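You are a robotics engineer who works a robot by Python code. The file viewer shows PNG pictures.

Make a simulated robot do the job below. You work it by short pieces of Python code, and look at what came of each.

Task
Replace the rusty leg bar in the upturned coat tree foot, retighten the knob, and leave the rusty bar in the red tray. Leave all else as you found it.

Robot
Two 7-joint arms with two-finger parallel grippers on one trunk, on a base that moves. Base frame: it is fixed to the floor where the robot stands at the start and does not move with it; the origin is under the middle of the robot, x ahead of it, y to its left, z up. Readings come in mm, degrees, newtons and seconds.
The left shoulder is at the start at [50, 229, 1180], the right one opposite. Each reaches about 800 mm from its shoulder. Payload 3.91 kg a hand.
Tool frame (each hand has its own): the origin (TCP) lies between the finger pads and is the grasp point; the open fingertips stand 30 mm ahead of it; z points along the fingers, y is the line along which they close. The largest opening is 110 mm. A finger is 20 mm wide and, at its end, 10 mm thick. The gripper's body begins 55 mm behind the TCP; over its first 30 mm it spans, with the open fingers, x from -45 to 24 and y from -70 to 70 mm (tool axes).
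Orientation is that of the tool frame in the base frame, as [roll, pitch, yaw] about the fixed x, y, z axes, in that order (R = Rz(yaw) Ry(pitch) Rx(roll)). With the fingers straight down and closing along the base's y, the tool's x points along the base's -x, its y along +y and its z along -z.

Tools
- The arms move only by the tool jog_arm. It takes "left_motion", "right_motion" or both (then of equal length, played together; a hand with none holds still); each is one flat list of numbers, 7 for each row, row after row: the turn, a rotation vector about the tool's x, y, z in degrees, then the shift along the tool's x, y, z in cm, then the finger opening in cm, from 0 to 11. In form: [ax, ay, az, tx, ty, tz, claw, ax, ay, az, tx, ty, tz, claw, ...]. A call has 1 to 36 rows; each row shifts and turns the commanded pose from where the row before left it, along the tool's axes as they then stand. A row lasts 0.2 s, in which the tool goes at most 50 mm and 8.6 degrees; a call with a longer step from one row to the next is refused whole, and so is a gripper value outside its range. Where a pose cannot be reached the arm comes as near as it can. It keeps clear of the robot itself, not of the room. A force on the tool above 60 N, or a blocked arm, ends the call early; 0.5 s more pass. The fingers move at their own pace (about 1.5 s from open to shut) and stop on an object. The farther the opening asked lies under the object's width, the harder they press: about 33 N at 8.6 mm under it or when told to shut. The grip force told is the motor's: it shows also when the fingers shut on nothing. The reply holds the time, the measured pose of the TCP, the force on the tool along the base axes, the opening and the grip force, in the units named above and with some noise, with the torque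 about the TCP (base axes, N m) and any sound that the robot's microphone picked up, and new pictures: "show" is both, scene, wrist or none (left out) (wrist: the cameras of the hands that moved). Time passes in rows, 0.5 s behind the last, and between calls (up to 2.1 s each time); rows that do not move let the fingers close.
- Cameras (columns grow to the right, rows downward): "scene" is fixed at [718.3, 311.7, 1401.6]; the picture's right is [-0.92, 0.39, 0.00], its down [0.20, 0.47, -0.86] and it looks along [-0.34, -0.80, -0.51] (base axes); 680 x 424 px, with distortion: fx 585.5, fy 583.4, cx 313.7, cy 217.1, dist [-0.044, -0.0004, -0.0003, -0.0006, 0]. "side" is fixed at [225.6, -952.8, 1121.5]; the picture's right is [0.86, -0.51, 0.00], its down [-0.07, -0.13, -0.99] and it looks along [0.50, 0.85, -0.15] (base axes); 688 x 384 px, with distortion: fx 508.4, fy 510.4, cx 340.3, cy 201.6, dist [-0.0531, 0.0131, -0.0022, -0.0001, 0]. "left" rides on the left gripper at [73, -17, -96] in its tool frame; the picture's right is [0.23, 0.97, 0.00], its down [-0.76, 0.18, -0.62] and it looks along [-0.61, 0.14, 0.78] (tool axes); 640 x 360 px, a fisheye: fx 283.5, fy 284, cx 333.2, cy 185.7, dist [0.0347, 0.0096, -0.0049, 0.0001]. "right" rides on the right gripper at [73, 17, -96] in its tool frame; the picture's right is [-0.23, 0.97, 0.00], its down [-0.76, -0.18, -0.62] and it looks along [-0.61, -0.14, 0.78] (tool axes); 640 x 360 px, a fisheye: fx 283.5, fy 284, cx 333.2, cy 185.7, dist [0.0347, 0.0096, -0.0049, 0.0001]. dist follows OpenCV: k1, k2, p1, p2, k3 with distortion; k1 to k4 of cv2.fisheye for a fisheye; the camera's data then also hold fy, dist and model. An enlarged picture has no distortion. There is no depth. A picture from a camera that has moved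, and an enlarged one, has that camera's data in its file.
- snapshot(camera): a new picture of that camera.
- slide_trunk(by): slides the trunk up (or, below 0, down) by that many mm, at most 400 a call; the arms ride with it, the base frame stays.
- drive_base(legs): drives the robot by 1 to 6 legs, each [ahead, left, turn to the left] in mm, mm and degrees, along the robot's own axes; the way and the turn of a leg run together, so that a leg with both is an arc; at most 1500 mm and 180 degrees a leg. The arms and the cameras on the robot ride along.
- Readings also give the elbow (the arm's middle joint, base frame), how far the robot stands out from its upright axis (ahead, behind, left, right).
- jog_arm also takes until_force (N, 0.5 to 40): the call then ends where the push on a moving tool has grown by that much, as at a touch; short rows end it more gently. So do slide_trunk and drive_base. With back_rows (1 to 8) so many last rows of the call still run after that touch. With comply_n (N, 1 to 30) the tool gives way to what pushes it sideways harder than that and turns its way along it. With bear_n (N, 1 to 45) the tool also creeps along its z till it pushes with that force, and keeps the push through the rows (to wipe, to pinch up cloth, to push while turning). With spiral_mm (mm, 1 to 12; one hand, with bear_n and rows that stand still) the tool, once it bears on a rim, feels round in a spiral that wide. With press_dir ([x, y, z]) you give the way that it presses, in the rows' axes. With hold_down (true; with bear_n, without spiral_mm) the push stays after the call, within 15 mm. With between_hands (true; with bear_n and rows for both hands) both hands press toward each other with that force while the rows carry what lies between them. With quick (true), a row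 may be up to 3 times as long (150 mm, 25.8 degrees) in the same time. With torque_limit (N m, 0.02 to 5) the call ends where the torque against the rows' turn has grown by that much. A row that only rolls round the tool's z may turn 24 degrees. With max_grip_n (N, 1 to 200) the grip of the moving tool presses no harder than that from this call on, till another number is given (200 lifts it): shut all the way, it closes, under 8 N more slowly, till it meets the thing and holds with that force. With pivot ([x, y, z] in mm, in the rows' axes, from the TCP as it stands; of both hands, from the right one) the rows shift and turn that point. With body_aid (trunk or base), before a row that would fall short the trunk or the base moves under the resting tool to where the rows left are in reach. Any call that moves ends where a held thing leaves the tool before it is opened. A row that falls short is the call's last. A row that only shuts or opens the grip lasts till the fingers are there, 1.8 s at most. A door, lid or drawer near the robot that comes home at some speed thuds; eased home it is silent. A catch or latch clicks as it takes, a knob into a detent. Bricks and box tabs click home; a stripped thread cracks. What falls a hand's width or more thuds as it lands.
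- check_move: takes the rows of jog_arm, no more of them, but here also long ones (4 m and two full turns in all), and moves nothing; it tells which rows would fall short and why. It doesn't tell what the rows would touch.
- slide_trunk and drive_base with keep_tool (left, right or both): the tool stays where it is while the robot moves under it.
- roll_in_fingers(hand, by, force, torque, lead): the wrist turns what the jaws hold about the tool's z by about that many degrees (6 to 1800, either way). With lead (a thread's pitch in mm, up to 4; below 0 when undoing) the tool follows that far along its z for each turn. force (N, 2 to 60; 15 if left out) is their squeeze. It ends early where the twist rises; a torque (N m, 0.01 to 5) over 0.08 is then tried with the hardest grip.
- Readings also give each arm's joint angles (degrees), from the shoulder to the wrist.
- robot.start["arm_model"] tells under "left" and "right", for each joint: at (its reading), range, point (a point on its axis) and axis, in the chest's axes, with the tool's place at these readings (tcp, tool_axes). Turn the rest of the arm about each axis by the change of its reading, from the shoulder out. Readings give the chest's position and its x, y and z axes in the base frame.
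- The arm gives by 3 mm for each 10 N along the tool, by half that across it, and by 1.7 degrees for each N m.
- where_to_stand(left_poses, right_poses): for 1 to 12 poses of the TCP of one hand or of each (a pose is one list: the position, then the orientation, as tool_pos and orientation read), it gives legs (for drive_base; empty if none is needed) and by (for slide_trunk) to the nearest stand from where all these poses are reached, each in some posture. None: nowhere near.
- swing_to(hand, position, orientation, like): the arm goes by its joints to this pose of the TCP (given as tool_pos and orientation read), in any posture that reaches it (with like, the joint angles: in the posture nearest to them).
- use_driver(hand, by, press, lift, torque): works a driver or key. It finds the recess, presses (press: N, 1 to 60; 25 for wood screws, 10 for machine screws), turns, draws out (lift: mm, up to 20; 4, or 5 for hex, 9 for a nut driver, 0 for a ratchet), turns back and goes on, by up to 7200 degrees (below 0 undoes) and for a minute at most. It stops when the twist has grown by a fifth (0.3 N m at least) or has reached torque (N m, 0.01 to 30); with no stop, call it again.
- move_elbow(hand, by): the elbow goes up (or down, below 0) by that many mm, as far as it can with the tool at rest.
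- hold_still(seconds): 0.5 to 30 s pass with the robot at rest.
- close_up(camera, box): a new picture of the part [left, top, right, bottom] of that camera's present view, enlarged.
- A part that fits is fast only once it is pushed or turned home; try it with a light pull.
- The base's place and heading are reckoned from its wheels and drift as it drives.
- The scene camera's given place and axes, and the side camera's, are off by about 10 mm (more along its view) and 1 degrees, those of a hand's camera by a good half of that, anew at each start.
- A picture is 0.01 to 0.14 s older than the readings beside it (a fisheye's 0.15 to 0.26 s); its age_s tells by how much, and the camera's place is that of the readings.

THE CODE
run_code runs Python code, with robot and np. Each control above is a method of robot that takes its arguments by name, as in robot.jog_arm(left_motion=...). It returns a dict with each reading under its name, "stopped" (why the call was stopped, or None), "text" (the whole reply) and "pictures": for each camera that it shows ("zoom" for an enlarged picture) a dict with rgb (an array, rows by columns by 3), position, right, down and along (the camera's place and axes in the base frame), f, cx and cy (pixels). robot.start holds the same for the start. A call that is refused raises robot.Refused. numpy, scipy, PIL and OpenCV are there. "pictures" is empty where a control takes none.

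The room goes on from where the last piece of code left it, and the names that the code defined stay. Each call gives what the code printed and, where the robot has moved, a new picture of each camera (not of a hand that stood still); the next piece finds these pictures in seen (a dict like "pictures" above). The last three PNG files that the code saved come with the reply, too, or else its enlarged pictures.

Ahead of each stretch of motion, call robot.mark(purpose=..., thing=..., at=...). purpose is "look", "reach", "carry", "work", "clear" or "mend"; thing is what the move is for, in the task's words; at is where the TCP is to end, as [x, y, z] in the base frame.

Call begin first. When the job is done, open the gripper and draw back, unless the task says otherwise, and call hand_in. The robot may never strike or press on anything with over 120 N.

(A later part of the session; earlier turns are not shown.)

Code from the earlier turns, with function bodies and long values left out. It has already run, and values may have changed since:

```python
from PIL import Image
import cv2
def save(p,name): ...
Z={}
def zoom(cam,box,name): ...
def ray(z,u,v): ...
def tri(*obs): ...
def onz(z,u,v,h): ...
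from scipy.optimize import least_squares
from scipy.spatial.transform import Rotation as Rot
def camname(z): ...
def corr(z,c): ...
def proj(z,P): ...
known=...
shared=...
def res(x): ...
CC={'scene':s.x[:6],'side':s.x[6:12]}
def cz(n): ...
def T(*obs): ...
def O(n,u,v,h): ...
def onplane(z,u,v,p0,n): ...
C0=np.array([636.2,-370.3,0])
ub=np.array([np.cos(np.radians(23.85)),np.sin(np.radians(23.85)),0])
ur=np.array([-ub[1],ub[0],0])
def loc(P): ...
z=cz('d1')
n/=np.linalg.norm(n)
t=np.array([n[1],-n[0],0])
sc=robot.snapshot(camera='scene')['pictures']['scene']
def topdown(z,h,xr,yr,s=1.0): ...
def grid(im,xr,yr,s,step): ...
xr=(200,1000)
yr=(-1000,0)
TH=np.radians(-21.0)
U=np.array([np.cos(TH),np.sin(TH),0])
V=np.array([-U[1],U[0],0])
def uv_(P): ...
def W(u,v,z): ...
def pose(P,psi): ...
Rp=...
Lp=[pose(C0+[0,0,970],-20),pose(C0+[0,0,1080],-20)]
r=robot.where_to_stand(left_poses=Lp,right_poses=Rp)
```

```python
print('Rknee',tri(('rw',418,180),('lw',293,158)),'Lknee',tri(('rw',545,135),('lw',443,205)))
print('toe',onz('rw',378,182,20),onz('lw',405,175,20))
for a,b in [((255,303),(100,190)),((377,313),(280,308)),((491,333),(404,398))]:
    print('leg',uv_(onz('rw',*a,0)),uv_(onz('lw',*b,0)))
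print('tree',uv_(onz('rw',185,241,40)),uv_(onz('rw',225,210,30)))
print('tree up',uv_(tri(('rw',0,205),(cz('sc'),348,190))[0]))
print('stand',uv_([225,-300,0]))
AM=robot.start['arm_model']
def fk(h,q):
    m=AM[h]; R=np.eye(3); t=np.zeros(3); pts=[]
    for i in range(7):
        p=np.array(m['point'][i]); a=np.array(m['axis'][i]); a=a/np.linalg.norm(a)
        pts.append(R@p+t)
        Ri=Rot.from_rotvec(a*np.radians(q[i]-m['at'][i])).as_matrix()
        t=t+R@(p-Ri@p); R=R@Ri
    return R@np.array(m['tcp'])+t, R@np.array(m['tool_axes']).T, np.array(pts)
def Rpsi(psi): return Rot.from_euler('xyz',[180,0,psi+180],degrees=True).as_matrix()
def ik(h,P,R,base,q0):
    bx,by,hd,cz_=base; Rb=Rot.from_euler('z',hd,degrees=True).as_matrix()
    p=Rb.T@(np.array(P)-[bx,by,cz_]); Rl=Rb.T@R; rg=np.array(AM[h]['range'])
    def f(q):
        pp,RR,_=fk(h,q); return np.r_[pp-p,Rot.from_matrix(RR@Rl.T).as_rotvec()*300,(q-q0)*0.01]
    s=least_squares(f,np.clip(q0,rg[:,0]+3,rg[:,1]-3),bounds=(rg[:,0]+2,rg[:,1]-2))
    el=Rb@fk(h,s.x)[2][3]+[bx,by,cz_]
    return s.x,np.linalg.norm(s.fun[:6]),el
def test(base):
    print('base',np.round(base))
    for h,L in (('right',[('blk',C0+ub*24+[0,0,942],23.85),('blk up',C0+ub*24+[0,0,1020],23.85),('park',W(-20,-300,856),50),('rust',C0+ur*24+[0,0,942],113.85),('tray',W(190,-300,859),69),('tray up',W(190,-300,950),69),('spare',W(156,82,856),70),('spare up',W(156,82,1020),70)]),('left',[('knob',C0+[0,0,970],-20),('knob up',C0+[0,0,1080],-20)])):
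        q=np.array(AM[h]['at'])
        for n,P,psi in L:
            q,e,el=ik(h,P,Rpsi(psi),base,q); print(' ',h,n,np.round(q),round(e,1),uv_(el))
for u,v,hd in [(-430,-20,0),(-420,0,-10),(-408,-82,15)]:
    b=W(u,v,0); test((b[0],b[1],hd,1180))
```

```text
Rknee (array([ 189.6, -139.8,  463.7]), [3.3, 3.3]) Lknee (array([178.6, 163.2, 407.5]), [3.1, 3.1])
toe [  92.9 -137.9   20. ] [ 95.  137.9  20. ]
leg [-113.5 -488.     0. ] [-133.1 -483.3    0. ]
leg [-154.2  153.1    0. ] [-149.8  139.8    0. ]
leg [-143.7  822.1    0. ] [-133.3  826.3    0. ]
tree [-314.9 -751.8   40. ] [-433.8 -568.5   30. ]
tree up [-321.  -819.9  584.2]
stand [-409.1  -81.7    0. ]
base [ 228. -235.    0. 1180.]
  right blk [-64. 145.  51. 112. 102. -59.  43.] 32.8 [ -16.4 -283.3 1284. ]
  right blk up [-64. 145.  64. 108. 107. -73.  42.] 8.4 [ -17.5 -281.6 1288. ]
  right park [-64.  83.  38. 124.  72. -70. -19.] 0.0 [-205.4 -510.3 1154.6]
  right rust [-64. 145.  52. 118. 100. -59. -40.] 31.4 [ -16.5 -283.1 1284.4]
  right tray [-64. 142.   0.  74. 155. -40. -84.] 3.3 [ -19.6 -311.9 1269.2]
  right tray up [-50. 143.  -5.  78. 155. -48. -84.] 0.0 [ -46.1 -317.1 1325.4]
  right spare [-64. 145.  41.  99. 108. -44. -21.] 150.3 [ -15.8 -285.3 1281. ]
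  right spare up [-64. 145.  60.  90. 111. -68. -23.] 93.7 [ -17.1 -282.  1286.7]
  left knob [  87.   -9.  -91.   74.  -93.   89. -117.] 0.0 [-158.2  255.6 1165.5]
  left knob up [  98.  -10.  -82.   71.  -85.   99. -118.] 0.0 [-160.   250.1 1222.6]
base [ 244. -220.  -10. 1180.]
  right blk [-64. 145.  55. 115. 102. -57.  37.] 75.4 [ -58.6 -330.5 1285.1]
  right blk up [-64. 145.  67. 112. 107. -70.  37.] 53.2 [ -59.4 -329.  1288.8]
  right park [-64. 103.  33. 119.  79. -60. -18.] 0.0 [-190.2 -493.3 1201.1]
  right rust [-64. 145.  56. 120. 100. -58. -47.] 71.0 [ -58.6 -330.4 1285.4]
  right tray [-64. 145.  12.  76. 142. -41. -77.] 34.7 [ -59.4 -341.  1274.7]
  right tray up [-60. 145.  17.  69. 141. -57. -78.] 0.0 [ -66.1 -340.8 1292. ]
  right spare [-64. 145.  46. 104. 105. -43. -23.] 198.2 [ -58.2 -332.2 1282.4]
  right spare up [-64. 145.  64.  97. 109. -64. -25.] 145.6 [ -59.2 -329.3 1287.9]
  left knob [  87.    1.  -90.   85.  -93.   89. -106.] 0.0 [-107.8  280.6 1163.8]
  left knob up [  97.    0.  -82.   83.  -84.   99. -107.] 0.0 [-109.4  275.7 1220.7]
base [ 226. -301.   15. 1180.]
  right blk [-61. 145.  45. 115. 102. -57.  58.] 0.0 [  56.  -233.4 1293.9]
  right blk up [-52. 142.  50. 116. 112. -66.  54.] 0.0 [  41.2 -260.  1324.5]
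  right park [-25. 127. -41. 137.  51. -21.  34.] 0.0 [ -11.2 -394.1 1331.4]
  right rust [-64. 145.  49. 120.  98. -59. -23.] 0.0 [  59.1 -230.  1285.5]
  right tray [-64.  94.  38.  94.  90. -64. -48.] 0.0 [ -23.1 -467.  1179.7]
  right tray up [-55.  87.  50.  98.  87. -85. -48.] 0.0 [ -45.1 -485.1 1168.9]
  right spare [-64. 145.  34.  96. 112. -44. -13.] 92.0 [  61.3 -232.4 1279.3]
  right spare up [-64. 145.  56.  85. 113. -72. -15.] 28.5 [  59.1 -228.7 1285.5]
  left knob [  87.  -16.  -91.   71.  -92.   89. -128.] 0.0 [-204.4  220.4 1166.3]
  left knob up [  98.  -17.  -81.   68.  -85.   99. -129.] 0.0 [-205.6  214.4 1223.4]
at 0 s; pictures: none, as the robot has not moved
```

```python
def test(base):
    print('base',np.round(base))
    for h,L in (('right',[('blk',C0+ub*24+[0,0,942],23.85),('blk up',C0+ub*24+[0,0,1020],23.85),('park',W(-20,-300,856),50),('rust',C0+ur*24+[0,0,942],113.85),('tray',W(190,-305,859),69),('tray up',W(190,-305,950),69),('spare',W(156,82,856),70),('spare up',W(156,82,1020),70)]),('left',[('knob',C0+[0,0,970],-20),('knob up',C0+[0,0,1080],-20)])):
        q0=np.array([70,20,-60,80,-80,70,-60.])
        for n,P,psi in L:
            best=None
            for qq in ([70,20,-60,80,-80,70,-60.],[70,20,-60,80,100,-70,60.]) if h=='right' else [AM[h]['at']]:
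                q,e,el=ik(h,P,Rpsi(psi),base,np.array(qq)); print(' ',h,n,np.round(q),round(e,1),uv_(el))
for u,v,hd in [(-420,30,-5),(-420,60,-15)]:
    b=W(u,v,0); test((b[0],b[1],hd,1180))
    Rb=Rot.from_euler('z',hd,degrees=True).as_matrix()
    print('knees',uv_(b+Rb@[195,140,450]),uv_(b+Rb@[195,-140,450]))
```

```text
base [ 255. -192.   -5. 1180.]
  right blk [  78.   39.  -84.  110. -100.   91. -138.] 0.0 [ -21.1 -281.3 1127.8]
  right blk [ 75.  39. -81. 110.  79. -93.  41.] 0.0 [ -22.8 -280.8 1118.3]
  right blk up [  83.   38.  -76.  111.  -92.  101. -137.] 0.0 [ -16.  -276.3 1152.1]
  right blk up [  82.   38.  -75.  111.   88. -102.   43.] 0.0 [ -16.  -275.9 1150.2]
  right park [ 106.   80. -145.  127. -123.   63. -170.] 88.0 [-159.1 -448.5 1182.6]
  right park [ 50.  94. -80. 120.  77. -64. -26.] 0.0 [-222.2 -474.6 1183.9]
  right rust [  52.   32.  -56.  117. -115.  113.  131.] 0.0 [ -54.6 -260.4 1022.4]
  right rust [ 78.  40. -86. 117.  80. -91. -42.] 0.0 [ -21.5 -283.6 1130.6]
  right tray [  99.   59. -145.   99. -134.   40. -170.] 184.7 [ -72.2 -377.4 1189.2]
  right tray [ 65.  62. -76.  67.  82. -78. -70.] 0.0 [ -91.3 -388.3 1114.6]
  right tray up [ 113.   59. -145.  110. -122.   55. -170.] 214.3 [ -80.4 -380.2 1232.7]
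  right tray up [ 73.  65. -72.  72.  82. -90. -68.] 0.0 [ -95.5 -399.1 1142.4]
  right spare [ 104.   11. -141.   89.  -90.   41. -170.] 101.0 [  -6.3 -138.4 1239.4]
  right spare [ 75.  17. -89.  60.  79. -80. -31.] 0.0 [  -8.5 -163.4 1101.5]
  right spare up [ 105.   24. -108.   96.  -90.   76. -170.] 123.3 [  -7.2 -203.6 1249.2]
  right spare up [ 88.  19. -81.  66.  85. -97. -28.] 0.0 [   1.8 -173.6 1174.4]
  left knob [  87.  -11.  -91.   75.  -93.   89. -110.] 0.0 [-124.9  273.5 1165.2]
  left knob up [  97.  -11.  -82.   72.  -85.   99. -111.] 0.0 [-127.3  268.2 1222.1]
knees [-271.1  218.3  450. ] [-194.   -50.8  450. ]
base [ 266. -164.  -15. 1180.]
  right blk [  80.   31.  -86.  104.  -99.   90. -146.] 0.0 [ -60.2 -273.7 1132.4]
  right blk [ 78.  30. -84. 104.  80. -92.  34.] 0.0 [ -61.6 -273.1 1123.2]
  right blk up [  85.   30.  -78.  104.  -92.  100. -145.] 0.0 [ -55.7 -270.3 1158.7]
  right blk up [  84.   30.  -78.  104.   87. -100.   35.] 0.0 [ -55.8 -269.8 1156.5]
  right park [ 106.   66. -145.  122. -121.   57. -170.] 97.6 [-180.3 -424.1 1202.3]
  right park [ 55.  81. -77. 111.  77. -72. -33.] 0.0 [-256.3 -457.7 1144.4]
  right rust [  55.   25.  -59.  111. -116.  113.  123.] 0.0 [ -93.9 -252.3 1022.8]
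  right rust [ 80.  32. -88. 111.  81. -90. -50.] 0.0 [ -62.4 -280.1 1135. ]
  right tray [  98.   48. -145.   93. -135.   33. -170.] 196.3 [-107.1 -360.3 1192.8]
  right tray [ 71.  44. -80.  50.  82. -79. -79.] 0.0 [-102.5 -341.2 1108.3]
  right tray up [ 111.   48. -145.  104. -125.   46. -170.] 223.3 [-116.1 -361.6 1242.4]
  right tray up [ 80.  48. -78.  56.  82. -90. -76.] 0.0 [-106.2 -356.3 1144.4]
  right spare [ 105.    0. -144.   87.  -90.   35. -170.] 119.9 [ -45.6 -121.1 1245.7]
  right spare [ 75.   4. -89.  47.  80. -80. -41.] 0.0 [ -47.1 -132.4 1102.2]
  right spare up [ 108.   14. -113.   94.  -90.   68. -170.] 145.7 [ -49.9 -190.8 1268.4]
  right spare up [ 90.   7. -82.  55.  85. -96. -37.] 0.0 [ -36.1 -147.4 1180.2]
  left knob [  87.   -3.  -90.   80.  -93.   89. -101.] 0.0 [ -84.   288.7 1164.1]
  left knob up [  97.   -4.  -82.   78.  -85.   99. -102.] 0.0 [ -86.3  283.7 1220.5]
knees [-240.7  219.6  450. ] [-211.4  -58.9  450. ]
at 0 s; pictures: none, as the robot has not moved
```

```python
S={}
def show(r,keys=None):
    global S; S=r
    print('t',r['time_s'],'stopped:',r['stopped'])
    for h in (keys or ('left','right')):
        print(h,r[h+'_tool_pos'],r[h+'_orientation'],'F',r[h+'_ft_force'],'T',r[h+'_torque'],'open',r[h+'_opening'],r[h+'_gripper_force'],'q',r[h+'_joint angles'],'el',r[h+'_elbow'])
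robot.mark(purpose='reach',thing='knob of the coat tree foot',at=[588,-246,1036])
r=robot.drive_base(legs=[[238,-205,0]]); print(r['text']); S=r
```

```text
time_s: 2.5
left_tool_pos: [580.9, -237.0, 1034.2]
left_orientation: [-180.0, 0.0, -179.9]
left_ft_force: [0.2, 0.2, 0.1]
left_torque: [-0.01, 0.01, -0.02]
left_opening: 109.8
left_gripper_force: 0.0
left_joint angles: [92.3, 9.2, -83.9, 104.4, -86.2, 95.7, -84.5]
left_elbow: [590.0, 61.9, 1195.2]
right_tool_pos: [593.0, -598.4, 1081.6]
right_orientation: [-180.0, 0.1, -179.9]
right_ft_force: [0.4, -0.3, -0.3]
right_torque: [-0.02, -0.02, -0.03]
right_opening: 110.1
right_gripper_force: 0.1
right_joint angles: [-4.8, 124.3, 0.4, 113.7, 120.3, -72.7, 20.6]
right_elbow: [316.2, -685.3, 1352.8]
trunk travel left (down, up): [-400.0, 103.0]
robot x, y, heading: [232.1, -196.8, 0.0]
stands out: [412.0, 295.0, 311.0, 556.0]
chest position: [230.8, -198.4, 1179.9]
chest axes: [[1.0, 0.0025, 0.0004], [-0.0025, 1.0, -0.0003], [-0.0004, 0.0003, 1.0]]
at 3 s; pictures: scene, right, left, side
```

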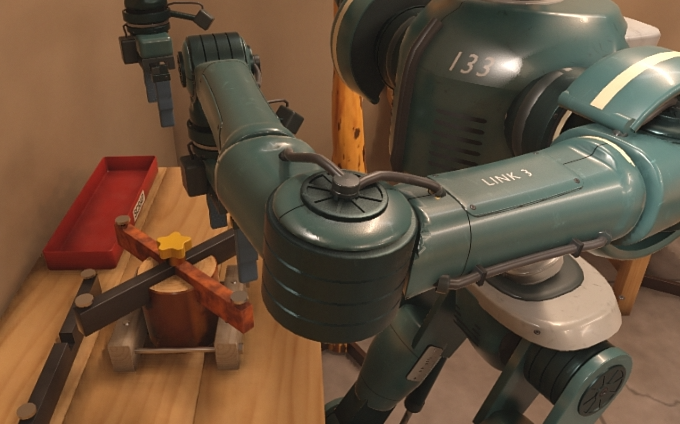

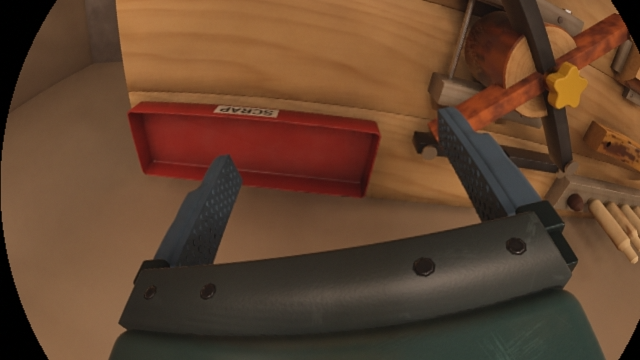

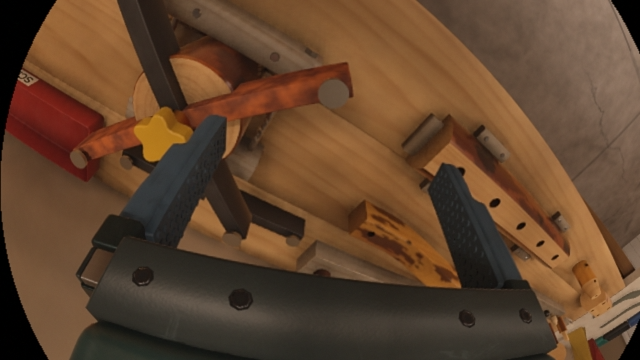

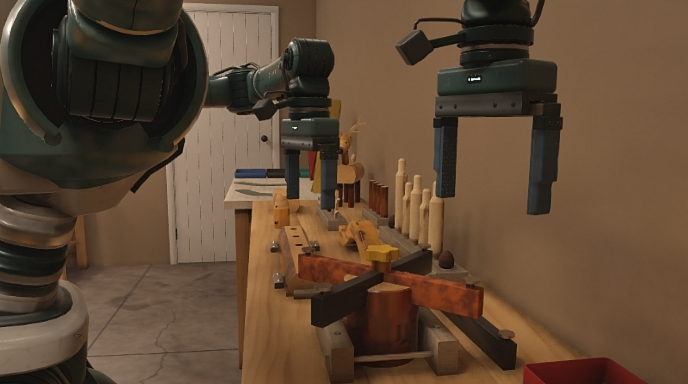

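```python
def Rof(r,h): return Rot.from_euler('xyz',r[h+'_orientation'],degrees=True).as_matrix()
def zoom(cam,box,name,sv=True):
    r=robot.close_up(camera=cam,box=[int(round(b)) for b in box]); z=dict(r['pictures']['zoom']); z['cam']=cam
    if cam in('left','right'):
        rr=r if cam+'_tool_pos' in r else S
        z['tp']=np.array(rr[cam+'_tool_pos']); z['tR']=Rof(rr,cam); z['op']=rr[cam+'_opening']
    if sv: save(z,name+'.png')
    Z[name]=z; print(name,round(z['f'],1),z['cx'],z['cy'],z['position'],z['along'], cam+'_tool_pos' in r)
    return z
zoom('left',[55,85,205,200],'L1a')
zoom('left',[200,60,380,260],'L1b')
zoom('right',[400,20,620,190],'R1a')
```

```text
L1a 644.1 950.4 468.6 [ 508.9 -254.7 1132. ] [ 0.6061  0.1429 -0.7824] False
L1b 807.5 465.2 408.6 [ 508.9 -254.7 1132. ] [ 0.6061  0.1429 -0.7824] False
R1a 420.7 -100.9 528.8 [ 519.3 -580.8 1177.6] [ 0.6064 -0.1402 -0.7828] False
at 3 s; pictures: L1a.png, L1b.png, R1a.png
```

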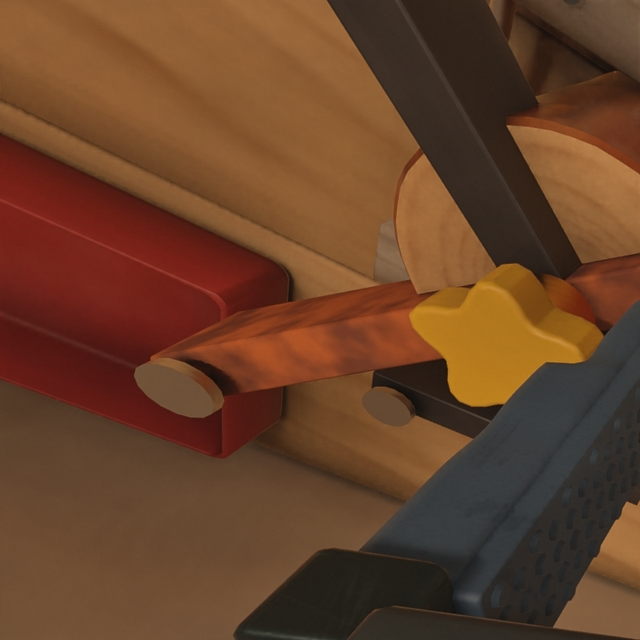

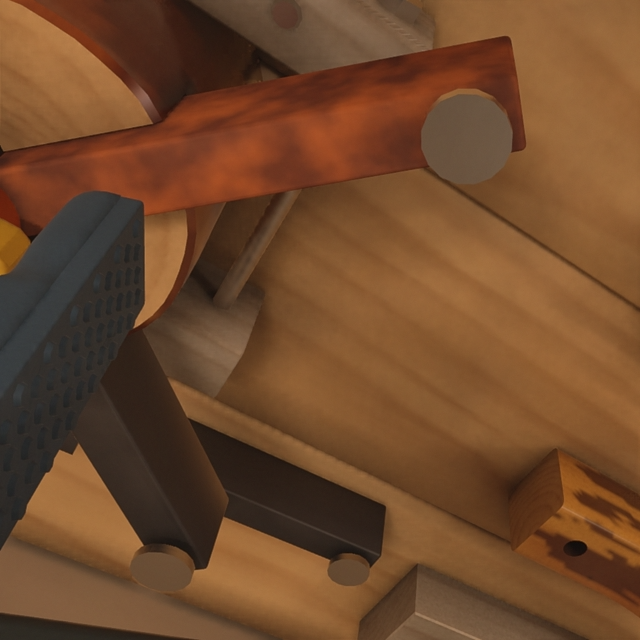

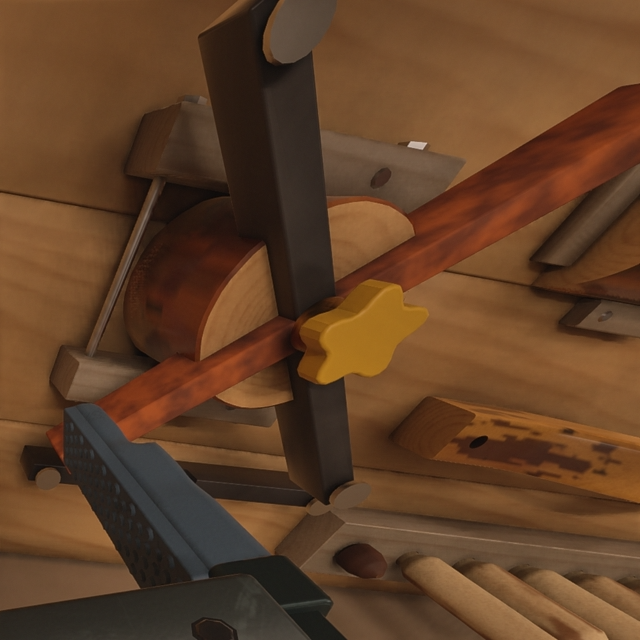

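```python
print('r-',onz('L1a',175,390,934.5),'r+',onz('L1b',466.5,139,934.5),'b+',onz('L1b',162,572,934.5),'s-',onz('L1a',386,407,848.8),'s+',onz('L1b',348.5,572,848.8),'knob',onz('L1a',497,343,955.8))
print('knob',onz('R1a',366,335,955.8),'b+',onz('R1a',351.5,497,934.5),'b-',onz('R1a',303,22,934.5),'s-',onz('R1a',48,479,848.8))
zoom('left',[170,100,250,180],'Lf1'); zoom('left',[410,150,490,230],'Lf2')
zoom('right',[185,140,265,220],'Rf1'); zoom('right',[415,95,495,175],'Rf2')
Image.fromarray(np.hstack([Z['Lf1']['rgb'],Z['Lf2']['rgb']])).save('Lf.png')
Image.fromarray(np.hstack([Z['Rf1']['rgb'],Z['Rf2']['rgb']])).save('Rf.png')
zoom('side',[270,150,570,225],'df2')
```

```text
r- [ 690.9 -496.6  934.5] r+ [ 579.  -237.9  934.5] b+ [ 763.7 -310.7  934.5] s- [ 756.3 -499.4  848.8] s+ [ 851.3 -238.   848.8] knob [ 629.8 -367.3  955.8]
knob [ 623.8 -369.   955.8] b+ [ 750.6 -311.2  934.5] b- [ 503.9 -421.2  934.5] s- [ 747.9 -494.3  848.8]
Lf1 1786.1 1177.7 647.0 [ 508.9 -254.7 1132. ] [ 0.6061  0.1429 -0.7824] False
Lf2 1899.9 -526.4 287.2 [ 508.9 -254.7 1132. ] [ 0.6061  0.1429 -0.7824] False
Rf1 1943.7 1115.7 363.2 [ 519.3 -580.8 1177.6] [ 0.6064 -0.1402 -0.7828] False
Rf2 1783.9 -528.6 681.3 [ 519.3 -580.8 1177.6] [ 0.6064 -0.1402 -0.7828] False
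df2 1156.0 160.0 222.7 [ 225.6 -952.8 1121.5] [ 0.5024  0.852  -0.147 ] False
at 3 s; pictures: Lf.png, Rf.png, df2.png
```

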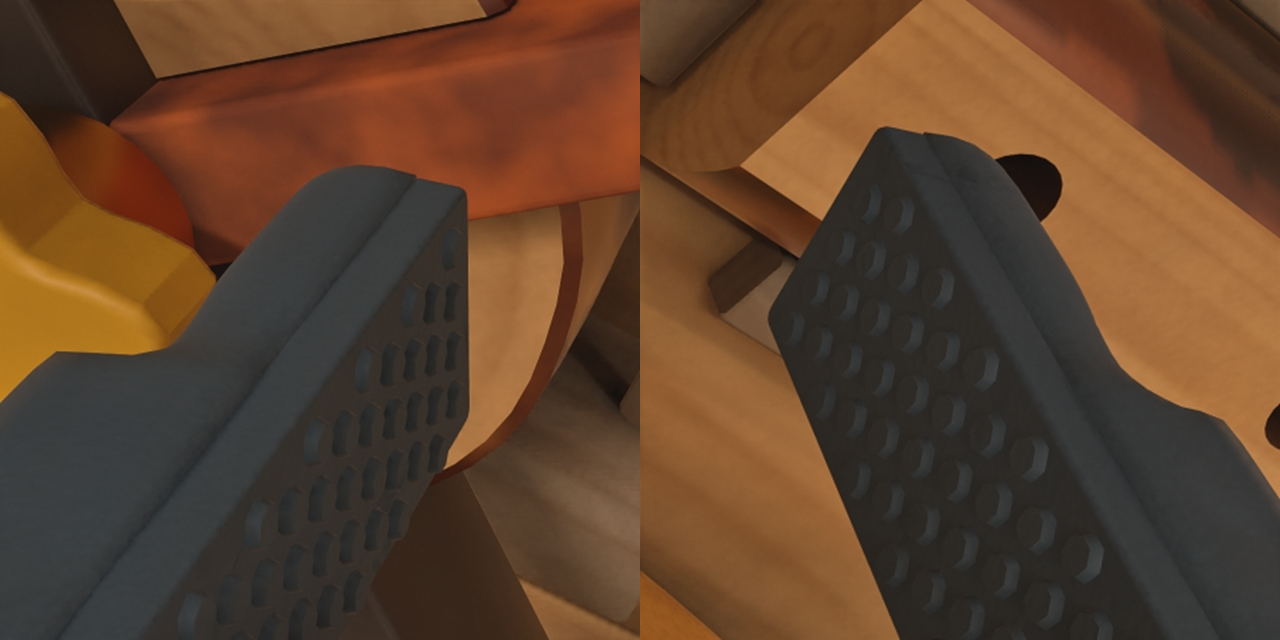

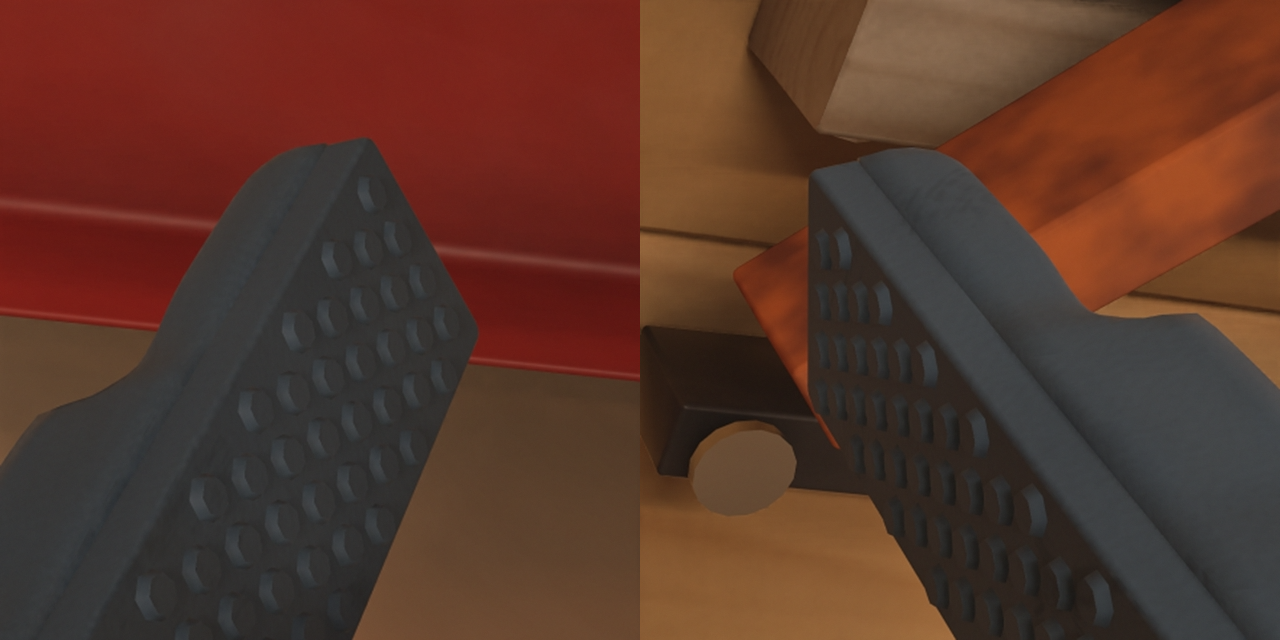

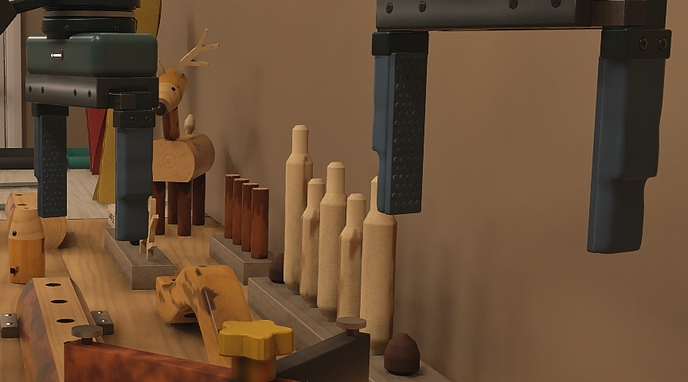

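```python
MOUNT={'left':np.array([73.05,-17,-96.]),'right':np.array([73.05,17,-96.])}
def mount_axes(h):
    a=np.radians(13.12)*(1 if h=='left' else -1); t=np.arccos(0.7819)
    right=np.array([np.sin(a),np.cos(a),0]); al=np.array([-np.sin(t)*np.cos(a),np.sin(t)*np.sin(a),np.cos(t)])
    return np.stack([right,np.cross(al,right),al],1)
def toolpose(z):
    h=z['cam']; Rc=np.stack([z['right'],z['down'],z['along']],1)@mount_axes(h).T
    R=Rot.from_matrix(np.stack([Rc,z['tR']])).mean().as_matrix()
    return (z['tp']+np.array(z['position'])-R@MOUNT[h])/2,R
def hcam(z,c,dp=np.zeros(6),tool=False):
    h=z['cam']
    if '_tp' not in z: z['_tp']=toolpose(z)
    p,R=z['_tp']
    if tool: p,R=np.zeros(3),np.eye(3)
    else: p=p+dp[:3]; R=Rot.from_rotvec(np.radians(dp[3:])).as_matrix()@R
    A=R@Rot.from_rotvec(np.radians(c[3:])).as_matrix()@mount_axes(h); q=dict(z)
    q['position']=p+R@(MOUNT[h]+c[:3]); q['right'],q['down'],q['along']=A.T
    return q
tips=[('Lf1',(467,187),(1,-1)),('Lf1',(469,417),(-1,-1)),('Lf2',(240,125),(1,1)),('Lf2',(127,318),(-1,1)),
('Rf1',(369,136),(1,-1)),('Rf1',(480,332),(-1,-1)),('Rf2',(170,169),(1,1)),('Rf2',(169,405),(-1,1))]
hobs=[('L1a',(175,390),'r-'),('L1b',(466.5,139),'r+'),('L1b',(162,572),'b+'),('L1a',(386,407),'s-'),('L1b',(348.5,572),'s+'),('L1a',(497,343),'knob'),
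('R1a',(366,335),'knob'),('R1a',(351.5,497),'b+'),('R1a',(303,22),'b-'),('Rf2',(104,473),'s-')]
fobs=[(m,(u,v),n) for n in shared for m,u,v in shared[n]]+[('s2',(157,386),'s+'),('s4',(285,85),'s-'),('s4',(266,207),'b+'),('d2',(306,91),'b-'),('d1',(558,56),'b+'),('d3',(265,45),'r-'),('d3',(381,223),'s-'),('d3',(140,35),'s+')]
known2=[('df2',(405,213),(592.6,-543.2,1051.6)),('df2',(624,251),(592.6,-662.2,1051.6)),('df2',(54,216),(581.3,-182.4,1005)),('df2',(135,241),(581.3,-301.3,1005))]
def landmarks(m):
    cx,cy,ang,zp,L,zk,sx,sy,sa,sz=m; e=lambda a:np.array([np.cos(np.radians(a)),np.sin(np.radians(a)),0]); c=np.array([cx,cy,zp]); s_=np.array([sx,sy,sz])
    return {'b+':c+e(ang)*L,'b-':c-e(ang)*L,'r+':c+e(ang+90)*L,'r-':c-e(ang+90)*L,'knob':np.array([cx,cy,zk]),'s+':s_+e(sa)*L,'s-':s_-e(sa)*L}
def BA(verbose=False):
    global CC,HC,M,LM,DP
    keys=sorted({tuple(np.round(Z[n]['position'],1)) for n,_,_ in hobs})
    def un(x): return {'scene':x[:6],'side':x[6:12]},{'left':x[12:18],'right':x[18:24]},x[24:34],x[34:37],x[37:39],{k:x[39+6*i:45+6*i] for i,k in enumerate(keys)}
    def res(x,vb=False):
        C,H,m,od,fw,dp=un(x); lm=landmarks(m); r=[]
        for c in C.values(): r+=list(c[:3]/12)+list(c[3:]/0.8)
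        for c in H.values(): r+=list(c[:3]/5)+list(c[3:]/0.5)
        for c in dp.values(): r+=list(c[:3]/0.6)+list(c[3:]/0.06)
        r+=[od[0]/8,od[1]/8,od[2]/0.5,(fw[0]-10)/0.5,fw[1]/0.4]
        def e(z,uv,P,s,tag):
            d=(proj(z,P)-uv)*((np.array(P)-z['position'])@z['along'])/z['f']
            if vb: print(tag,np.round(d,1))
            return list(d/s)
        Ro=Rot.from_euler('z',od[2],degrees=True).as_matrix()
        for n,uv,P in known: r+=e(corr(Z[n],C[camname(Z[n])]),uv,Ro@np.array(P)+[od[0],od[1],0],1.0,n)
        for n,uv,P in known2: r+=e(corr(Z[n],C[camname(Z[n])]),uv,P,1.0,n)
        for n,uv,l in fobs: r+=e(corr(Z[n],C[camname(Z[n])]),uv,lm[l],0.6,n+l)
        for n,uv,l in hobs: r+=e(hcam(Z[n],H[Z[n]['cam']],dp[tuple(np.round(Z[n]['position'],1))]),uv,lm[l],0.5,n+l)
        for n,uv,(a,b) in tips: r+=e(hcam(Z[n],H[Z[n]['cam']],tool=True),uv,[a*fw[0],b*(Z[n]['op']/2+fw[1]),30],0.25,n)
        return np.array(r)
    x0=np.r_[np.zeros(24),[636,-370,23.85,934.5,135.2,955.8,803,-372,70.2,848.8],0,0,0,10,0,np.zeros(6*len(keys))]
    s=least_squares(res,x0,loss='soft_l1',f_scale=2); CC,HC,M,od,fw,DP=un(s.x); LM=landmarks(M)
    sd=np.sqrt(np.diag(np.linalg.inv(s.jac.T@s.jac)))
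    print('cost',round(s.cost,1),'n',len(s.fun),len(x0)); print('M',np.round(M,2),'sd',np.round(sd[24:34],2)); print('HC',{k:np.round(v,2).tolist() for k,v in HC.items()},'od',np.round(od,2),'fw',np.round(fw,2))
    if verbose: res(s.x,True)
np.set_printoptions(suppress=True,linewidth=200)
BA(True)
```

```text
cost 47.5 n 141 51
M [ 631.06 -365.47   23.82  933.31  135.89  953.6   797.73 -366.69   70.44  847.54] sd [0.63 0.65 0.13 0.61 0.35 0.69 0.99 0.79 0.16 0.91]
HC {'left': [-0.09, -1.6, 7.8, 0.12, -0.07, -0.37], 'right': [-0.62, 0.46, 0.81, -0.06, -0.04, 0.31]} od [-5.29  6.22  0.  ] fw [9.72 0.13]
sf_r [0.5 0.5]
sf_r [-0.2 -0.1]
sf_l [ 0.7 -0. ]
sf_l [-0.5 -0.7]
df [ 0.  -0.8]
df [ 0.3 -0.7]
df [0.1 0.2]
df [ 0.2 -0.2]
df2 [1.6 0.2]
df2 [0.3 0.3]
df2 [1.4 0.6]
df2 [-0.1 -0.7]
s1knob [-1.4  1.1]
d1knob [-1.5  0.8]
ar+ [0.2 0.1]
br+ [ 0.  -0.3]
ar- [-0.1 -0.1]
br- [ 0.1 -0.3]
ab- [0.6 0.1]
bb- [-0.2  0.3]
ab+ [-0.1 -0.5]
bb+ [-0.6 -0.6]
as- [-0.1 -0.6]
bs- [ 0.1 -0.6]
s2s+ [0.4 0.2]
s4s- [-0.  0.]
s4b+ [-0.  0.]
d2b- [-0.   0.7]
d1b+ [-0.1  0. ]
d3r- [-0.1  0.1]
d3s- [-0.1  0. ]
d3s+ [0.7 0.3]
L1ar- [-0.2 -0.3]
L1br+ [-0.5 -0.5]
L1bb+ [-1.  -0.1]
L1as- [ 0.2 -0. ]
L1bs+ [0.3 0. ]
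L1aknob [0.5 4. ]
R1aknob [0.5 2.6]
R1ab+ [ 0.  -0.4]
R1ab- [-0.2 -0.1]
Rf2s- [-0.2 -0.1]
Lf1 [ 0.  -0.1]
Lf1 [0.1 0. ]
Lf2 [ 0.1 -0.1]
Lf2 [-0.1  0.1]
Rf1 [-0.  -0.1]
Rf1 [0.  0.1]
Rf2 [0.  0.2]
Rf2 [-0.  -0.5]
at 3 s; pictures: none, as the robot has not moved
```

```python
def cam(n):
    z=Z[n] if isinstance(n,str) else n
    if z.get('cam') in('left','right'): return hcam(z,HC[z['cam']],DP.get(tuple(np.round(z['position'],1)),np.zeros(6)))
    return cz(z)
hobs=[o for o in hobs if o[2]!='knob']; fobs=[o for o in fobs if o[2]!='knob']+[('d1',(308,77),'knob')]
BA()
def tdview(n,c,h,half=35,s=7,step=10):
    xr=(c[0]-half,c[0]+half); yr=(c[1]-half,c[1]+half)
    return grid(topdown(cam(n),h,xr,yr,s),xr,yr,s,step)
def star(im,s,ph=35,R=24):
    c=im.shape[0]//2; cv2.circle(im,(c,c),int(R*s),(255,0,0),1); cv2.circle(im,(c,c),3,(255,0,0),-1); return im
ims=[star(tdview(n,M[:2],954.5),7) for n in('s1','d1','L1a','R1a')]
Image.fromarray(np.vstack([np.hstack(ims[:2]),np.hstack(ims[2:])])).save('k.png')
```

```text
cost 17.1 n 135 51
M [ 631.68 -365.08   23.82  933.05  136.09  953.84  798.56 -366.4    70.42  847.23] sd [0.61 0.64 0.13 0.62 0.35 0.8  0.98 0.78 0.16 0.93]
HC {'left': [0.11, -1.88, 7.95, 0.03, -0.17, -0.42], 'right': [-0.27, 0.65, 1.04, 0.0, -0.19, 0.33]} od [-5.05  7.27  0.02] fw [9.73 0.14]
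at 3 s; pictures: k.png
```

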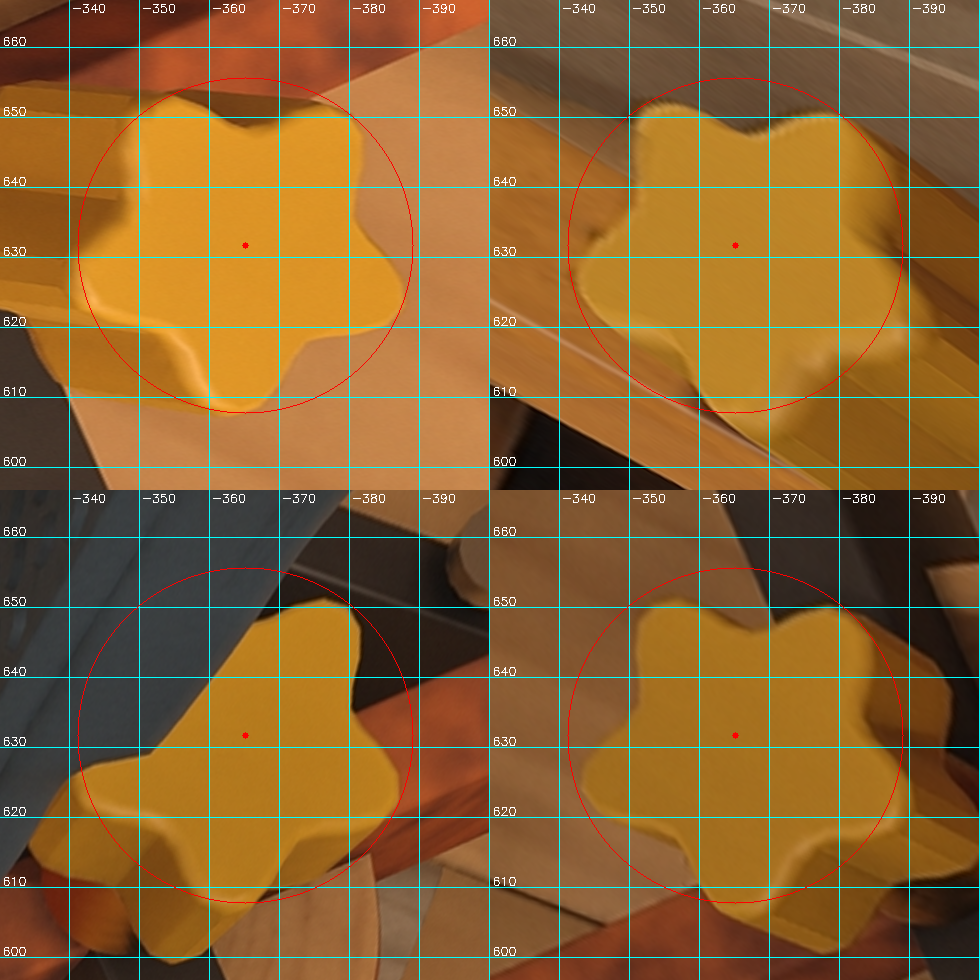

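```python
from scipy.spatial.transform import Slerp
CMD={}
for h,n in(('left','L1a'),('right','R1a')):
    p,R=toolpose(Z[n]); CMD[h]={'p':p.copy(),'R':R.copy(),'g':110.}
def asR(o): return Rpsi(o) if np.isscalar(o) else np.array(o)
def plan(h,pts,ori=None,g=None,step=32,rstep=7.5,rad=30,turn=(0,1),grip=(0,1),n=None,start=None):
    c=start or CMD[h]; P=[c['p']]+[np.array(p,float) for p in pts]
    path=[P[0]]
    for i in range(1,len(P)-1):
        a,b,d=P[i-1],P[i],P[i+1]; la,lb=np.linalg.norm(b-a),np.linalg.norm(d-b)
        rr=rad[i-1] if hasattr(rad,'__len__') else rad
        s0=b+(a-b)/la*min(rr,la*(0.5 if i>1 else 1)); s1=b+(d-b)/lb*min(rr,lb*(0.5 if i<len(P)-2 else 1))
        path+=[(1-t)**2*s0+2*t*(1-t)*b+t*t*s1 for t in np.linspace(0,1,12)]
    path.append(P[-1]); path=np.array(path); s=np.r_[0,np.cumsum(np.linalg.norm(np.diff(path,axis=0),axis=1)+1e-9)]
    R0=c['R']; R1=R0 if ori is None else asR(ori); rv=Rot.from_matrix(R0.T@R1).as_rotvec(); g0=c['g']; g1=g0 if g is None else g
    def build(n):
        t=np.arange(n+1)/n; a=min(0.35,2.5/n); 
        f=np.where(t<a,t*t/(2*a),np.where(t>1-a,1-a-(1-t)**2/(2*a),t-a/2))/(1-a)
        Q=np.stack([np.interp(f*s[-1],s,path[:,k]) for k in range(3)],1)
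        fr=np.clip((f-turn[0])/(turn[1]-turn[0]),0,1); fg=np.clip((f-grip[0])/(grip[1]-grip[0]),0,1)
        return Q,fr,fg
    if n is None:
        for n in range(1,80):
            Q,fr,fg=build(n)
            if np.linalg.norm(np.diff(Q,axis=0),axis=1).max()<=step and np.diff(fr).max()*np.degrees(np.linalg.norm(rv))<=rstep: break
    Q,fr,fg=build(n); rows=[]
    for i in range(n):
        Ri=R0@Rot.from_rotvec(rv*fr[i]).as_matrix()
        gi=g1 if fg[i+1]>0 else g0
        rows.append(list(np.degrees(rv*(fr[i+1]-fr[i])))+list(Ri.T@(Q[i+1]-Q[i])/10)+[gi/10])
    return rows,{'p':P[-1].copy(),'R':R1,'g':g1}
def flat(rows): return [float(x) for r in rows for x in r]
def still(h,n=1,g=None): return [[0,0,0,0,0,0,(CMD[h]['g'] if g is None else g)/10]]*n
def extra(r):
    for l in r['text'].splitlines():
        if not l.startswith(('time_s','left_tool','left_ori','left_ft_force:','left_torque:','left_open','left_grip','left_joint','left_elbow','right_tool','right_ori','right_ft_force:','right_torque:','right_open','right_grip','right_joint','right_elbow','robot x','stands out','chest axes','chest pos')): print('  |',l)
def go(h,pts,ori=None,g=None,tail=0,kw={},**k):
    rows,end=plan(h,pts,ori,g,**k); rows+= [[0]*6+[end['g']/10]]*tail
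    r=robot.jog_arm(**{h+'_motion':flat(rows)},**kw); CMD[h]=end; print('rows',len(rows),'aim',np.round(end['p'],1)); show(r,[h]); extra(r); return r
def chk(h,pts,ori=None,g=None,**k):
    rows,end=plan(h,pts,ori,g,**k); r=robot.check_move(**{h+'_motion':flat(rows)}); print(len(rows),r['text']); return r
K=np.array([631.0,-365.0,0])
chk('left',[K+[0,0,1012],K+[0,0,997]],-1,70)
robot.mark(purpose='reach',thing='knob',at=[631,-365,961])
r=go('left',[K+[0,0,1012],K+[0,0,997]],-1,70)
zoom('left',[200,40,460,250],'L2a')
```

```text
8 every row is in reach
rows 8 aim [ 631. -365.  997.]
t 4.6 stopped: None
left [630.4, -365.7, 997.2] [179.9, 0.1, 179.2] F [0.0, 0.0, 0.0] T [0.0, 0.0, 0.03] open 70.0 0.1 q [89.9, -15.4, -88.4, 67.8, -90.8, 91.5, -97.7] el [576.3, -69.8, 1179.2]
  | left joints allow a turn about the tool's z of: [70.0, -270.0]
  | trunk travel left (down, up): [-400.0, 103.0]
L2a 598.4 328.9 425.7 [ 556.6 -382.5 1091.6] [ 0.6114  0.1336 -0.78  ] False
at 5 s; pictures: scene, left, side, L2a.png
```

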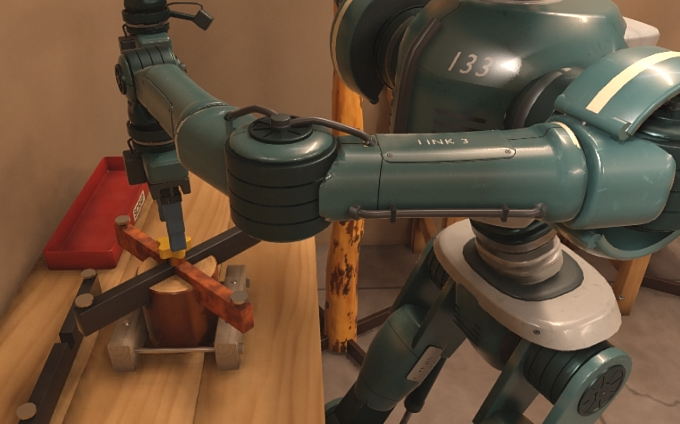

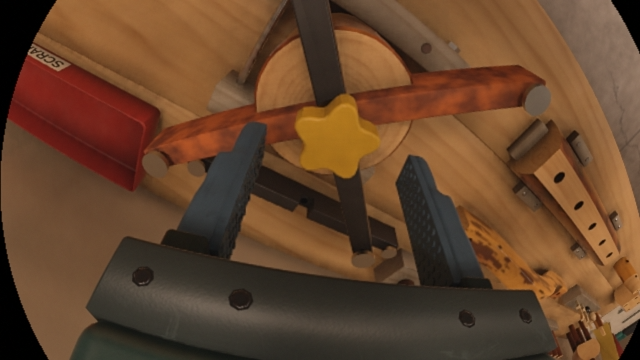

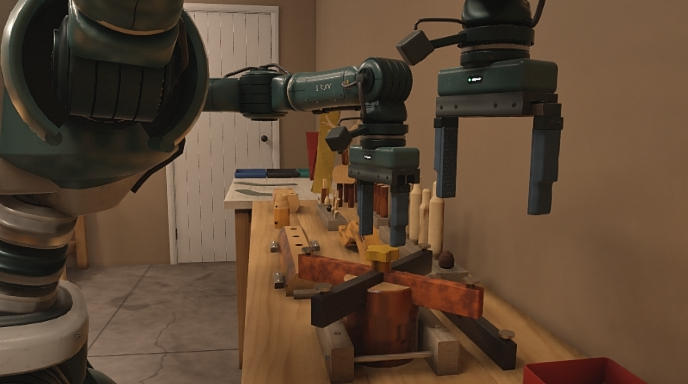

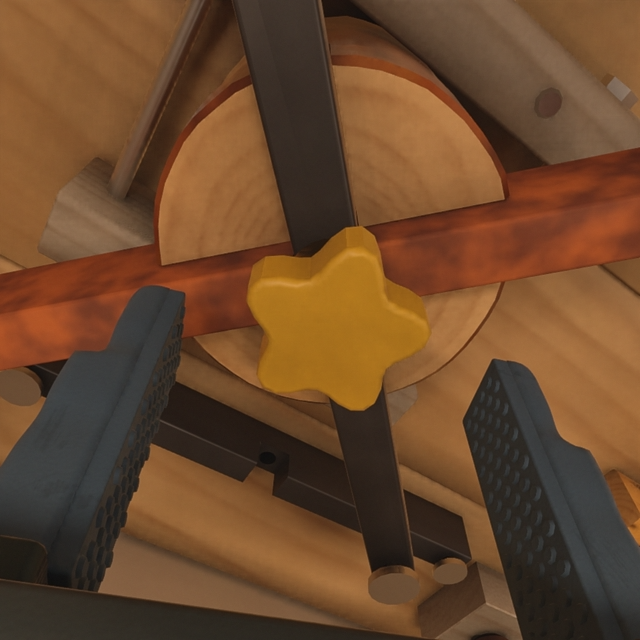

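```python
zoom('left',[120,130,220,200],'L2b',False); zoom('left',[500,70,570,130],'L2c',False)
Image.fromarray(np.hstack([Z['L2b']['rgb'],Z['L2c']['rgb']])).save('L2.png')
Image.fromarray(np.hstack([star(tdview('L2a',K,954,s=8),8),tdview('L2a',K,908,half=70,s=4)])).save('k.png')
zoom('side',[345,195,425,280],'d4')
```

```text
L2b 1279.0 1176.4 434.4 [ 556.6 -382.5 1091.6] [ 0.6114  0.1336 -0.78  ] False
L2c 1365.6 -908.6 848.8 [ 556.6 -382.5 1091.6] [ 0.6114  0.1336 -0.78  ] False
d4 2286.9 142.3 29.4 [ 225.6 -952.8 1121.5] [ 0.5024  0.852  -0.147 ] False
at 5 s; pictures: L2.png, k.png, d4.png
```

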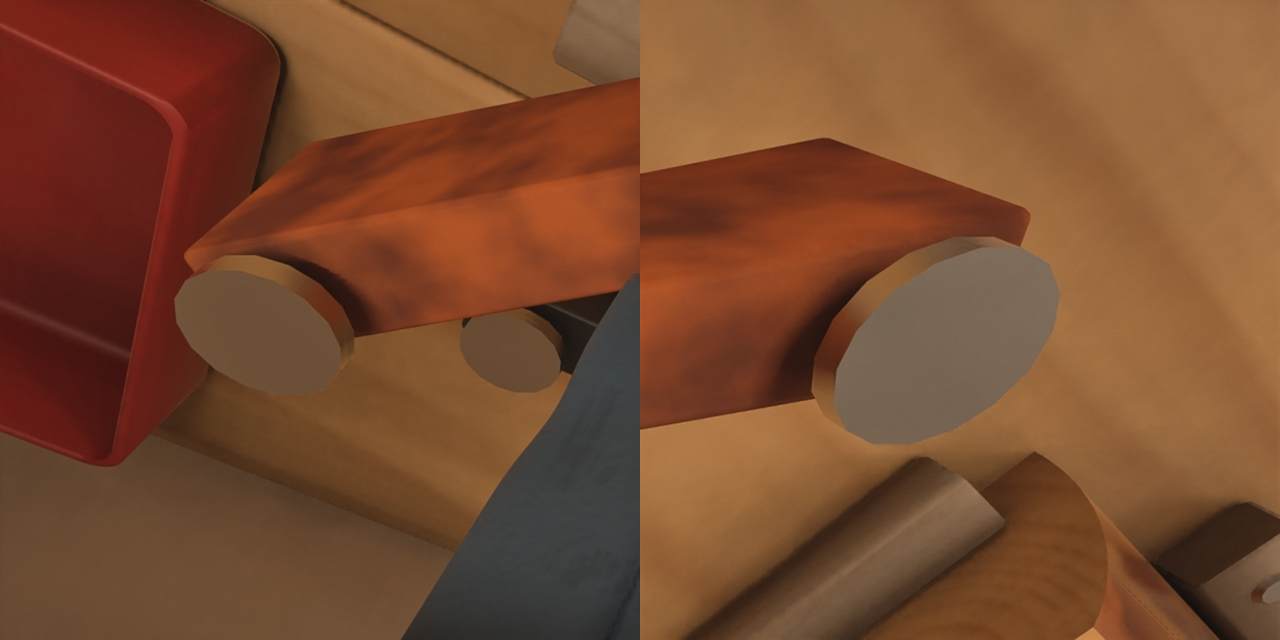

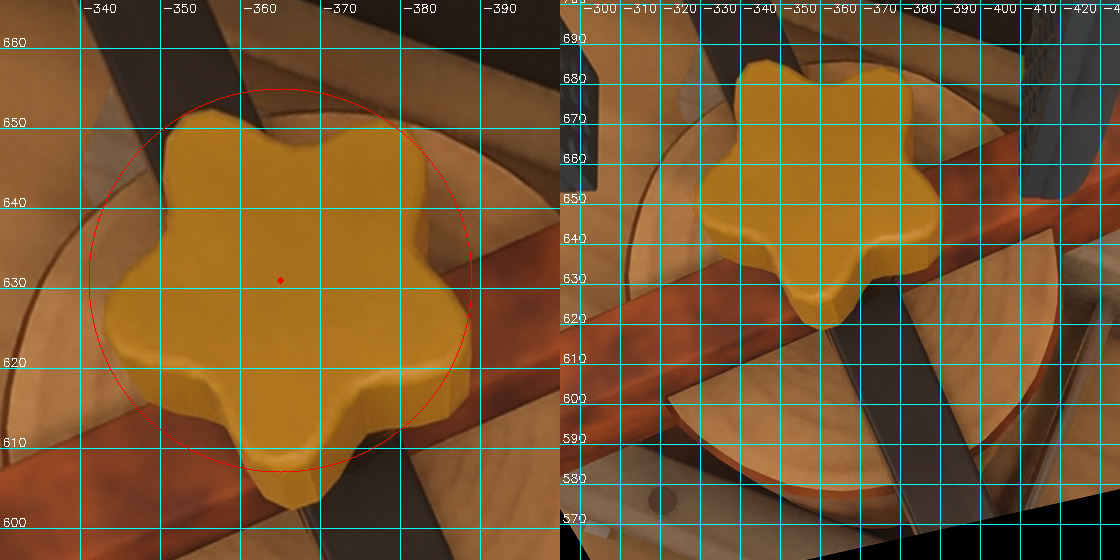

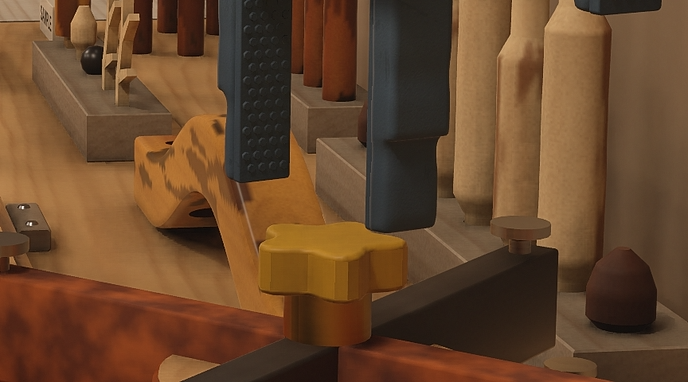

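```python
hobs+=[('L2b',(259,332),'r-'),('L2b',(508,355),'s-'),('L2c',(305,346),'r+'),('L2a',(393.5,588),'b+'),('L2a',(450,574),'s+')]
tips+=[('L2a',(185,293),(1,-1)),('L2a',(494,359),(1,1)),('L2a',(463,420),(-1,1))]
known2+=[('d4',(264,180),(630.8,-330.6,966.6)),('d4',(409,229),(629.6,-409.6,966.6))]
BA()
K=np.array([M[0],M[1],0]); print(K)
robot.mark(purpose='reach',thing='knob',at=[631,-365,961])
r=go('left',[[631.8,-365.3,961]],-1.5,70,step=18)
r=robot.jog_arm(left_motion=flat(still('left',1,0)+still('left',2,0))); CMD['left']['g']=0; show(r,['left']); extra(r)
```

```text
cost 25.2 n 161 57
M [ 631.51 -365.41   23.75  933.    136.18  953.86  798.92 -366.83   70.34  847.16] sd [0.49 0.52 0.11 0.54 0.34 0.75 0.84 0.66 0.14 0.8 ]
HC {'left': [0.63, -2.43, 6.89, -0.11, -0.1, -0.43], 'right': [0.43, 1.38, 0.09, 0.19, -0.24, 0.4]} od [-5.09  8.02 -0.02] fw [9.72 0.68]
[ 631.51469925 -365.41431863    0.        ]
rows 4 aim [ 631.8 -365.3  961. ]
t 5.6 stopped: None
left [632.2, -365.8, 961.6] [179.8, 0.0, 178.7] F [-0.3, -0.1, -0.1] T [0.0, 0.0, 0.01] open 70.0 0.0 q [86.6, -15.6, -91.5, 67.2, -92.9, 88.3, -98.6] el [574.0, -71.8, 1161.1]
  | left joints allow a turn about the tool's z of: [70.0, -270.0]
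  | trunk travel left (down, up): [-400.0, 103.0]
t 6.8 stopped: None
left [631.8, -365.5, 962.7] [179.7, 0.0, 178.7] F [0.7, 3.8, -0.7] T [0.02, -0.03, -0.02] open 46.6 32.8 q [86.6, -15.6, -91.5, 67.3, -92.9, 88.4, -98.6] el [574.0, -71.8, 1161.1]
  | left_mean force: [0.05, 1.38, 0.22]
  | right_mean force: [0.04, 0.12, -0.24]
  | left joints allow a turn about the tool's z of: [70.0, -270.0]
  | trunk travel left (down, up): [-400.0, 103.0]
at 7 s; pictures: scene, left, side
```

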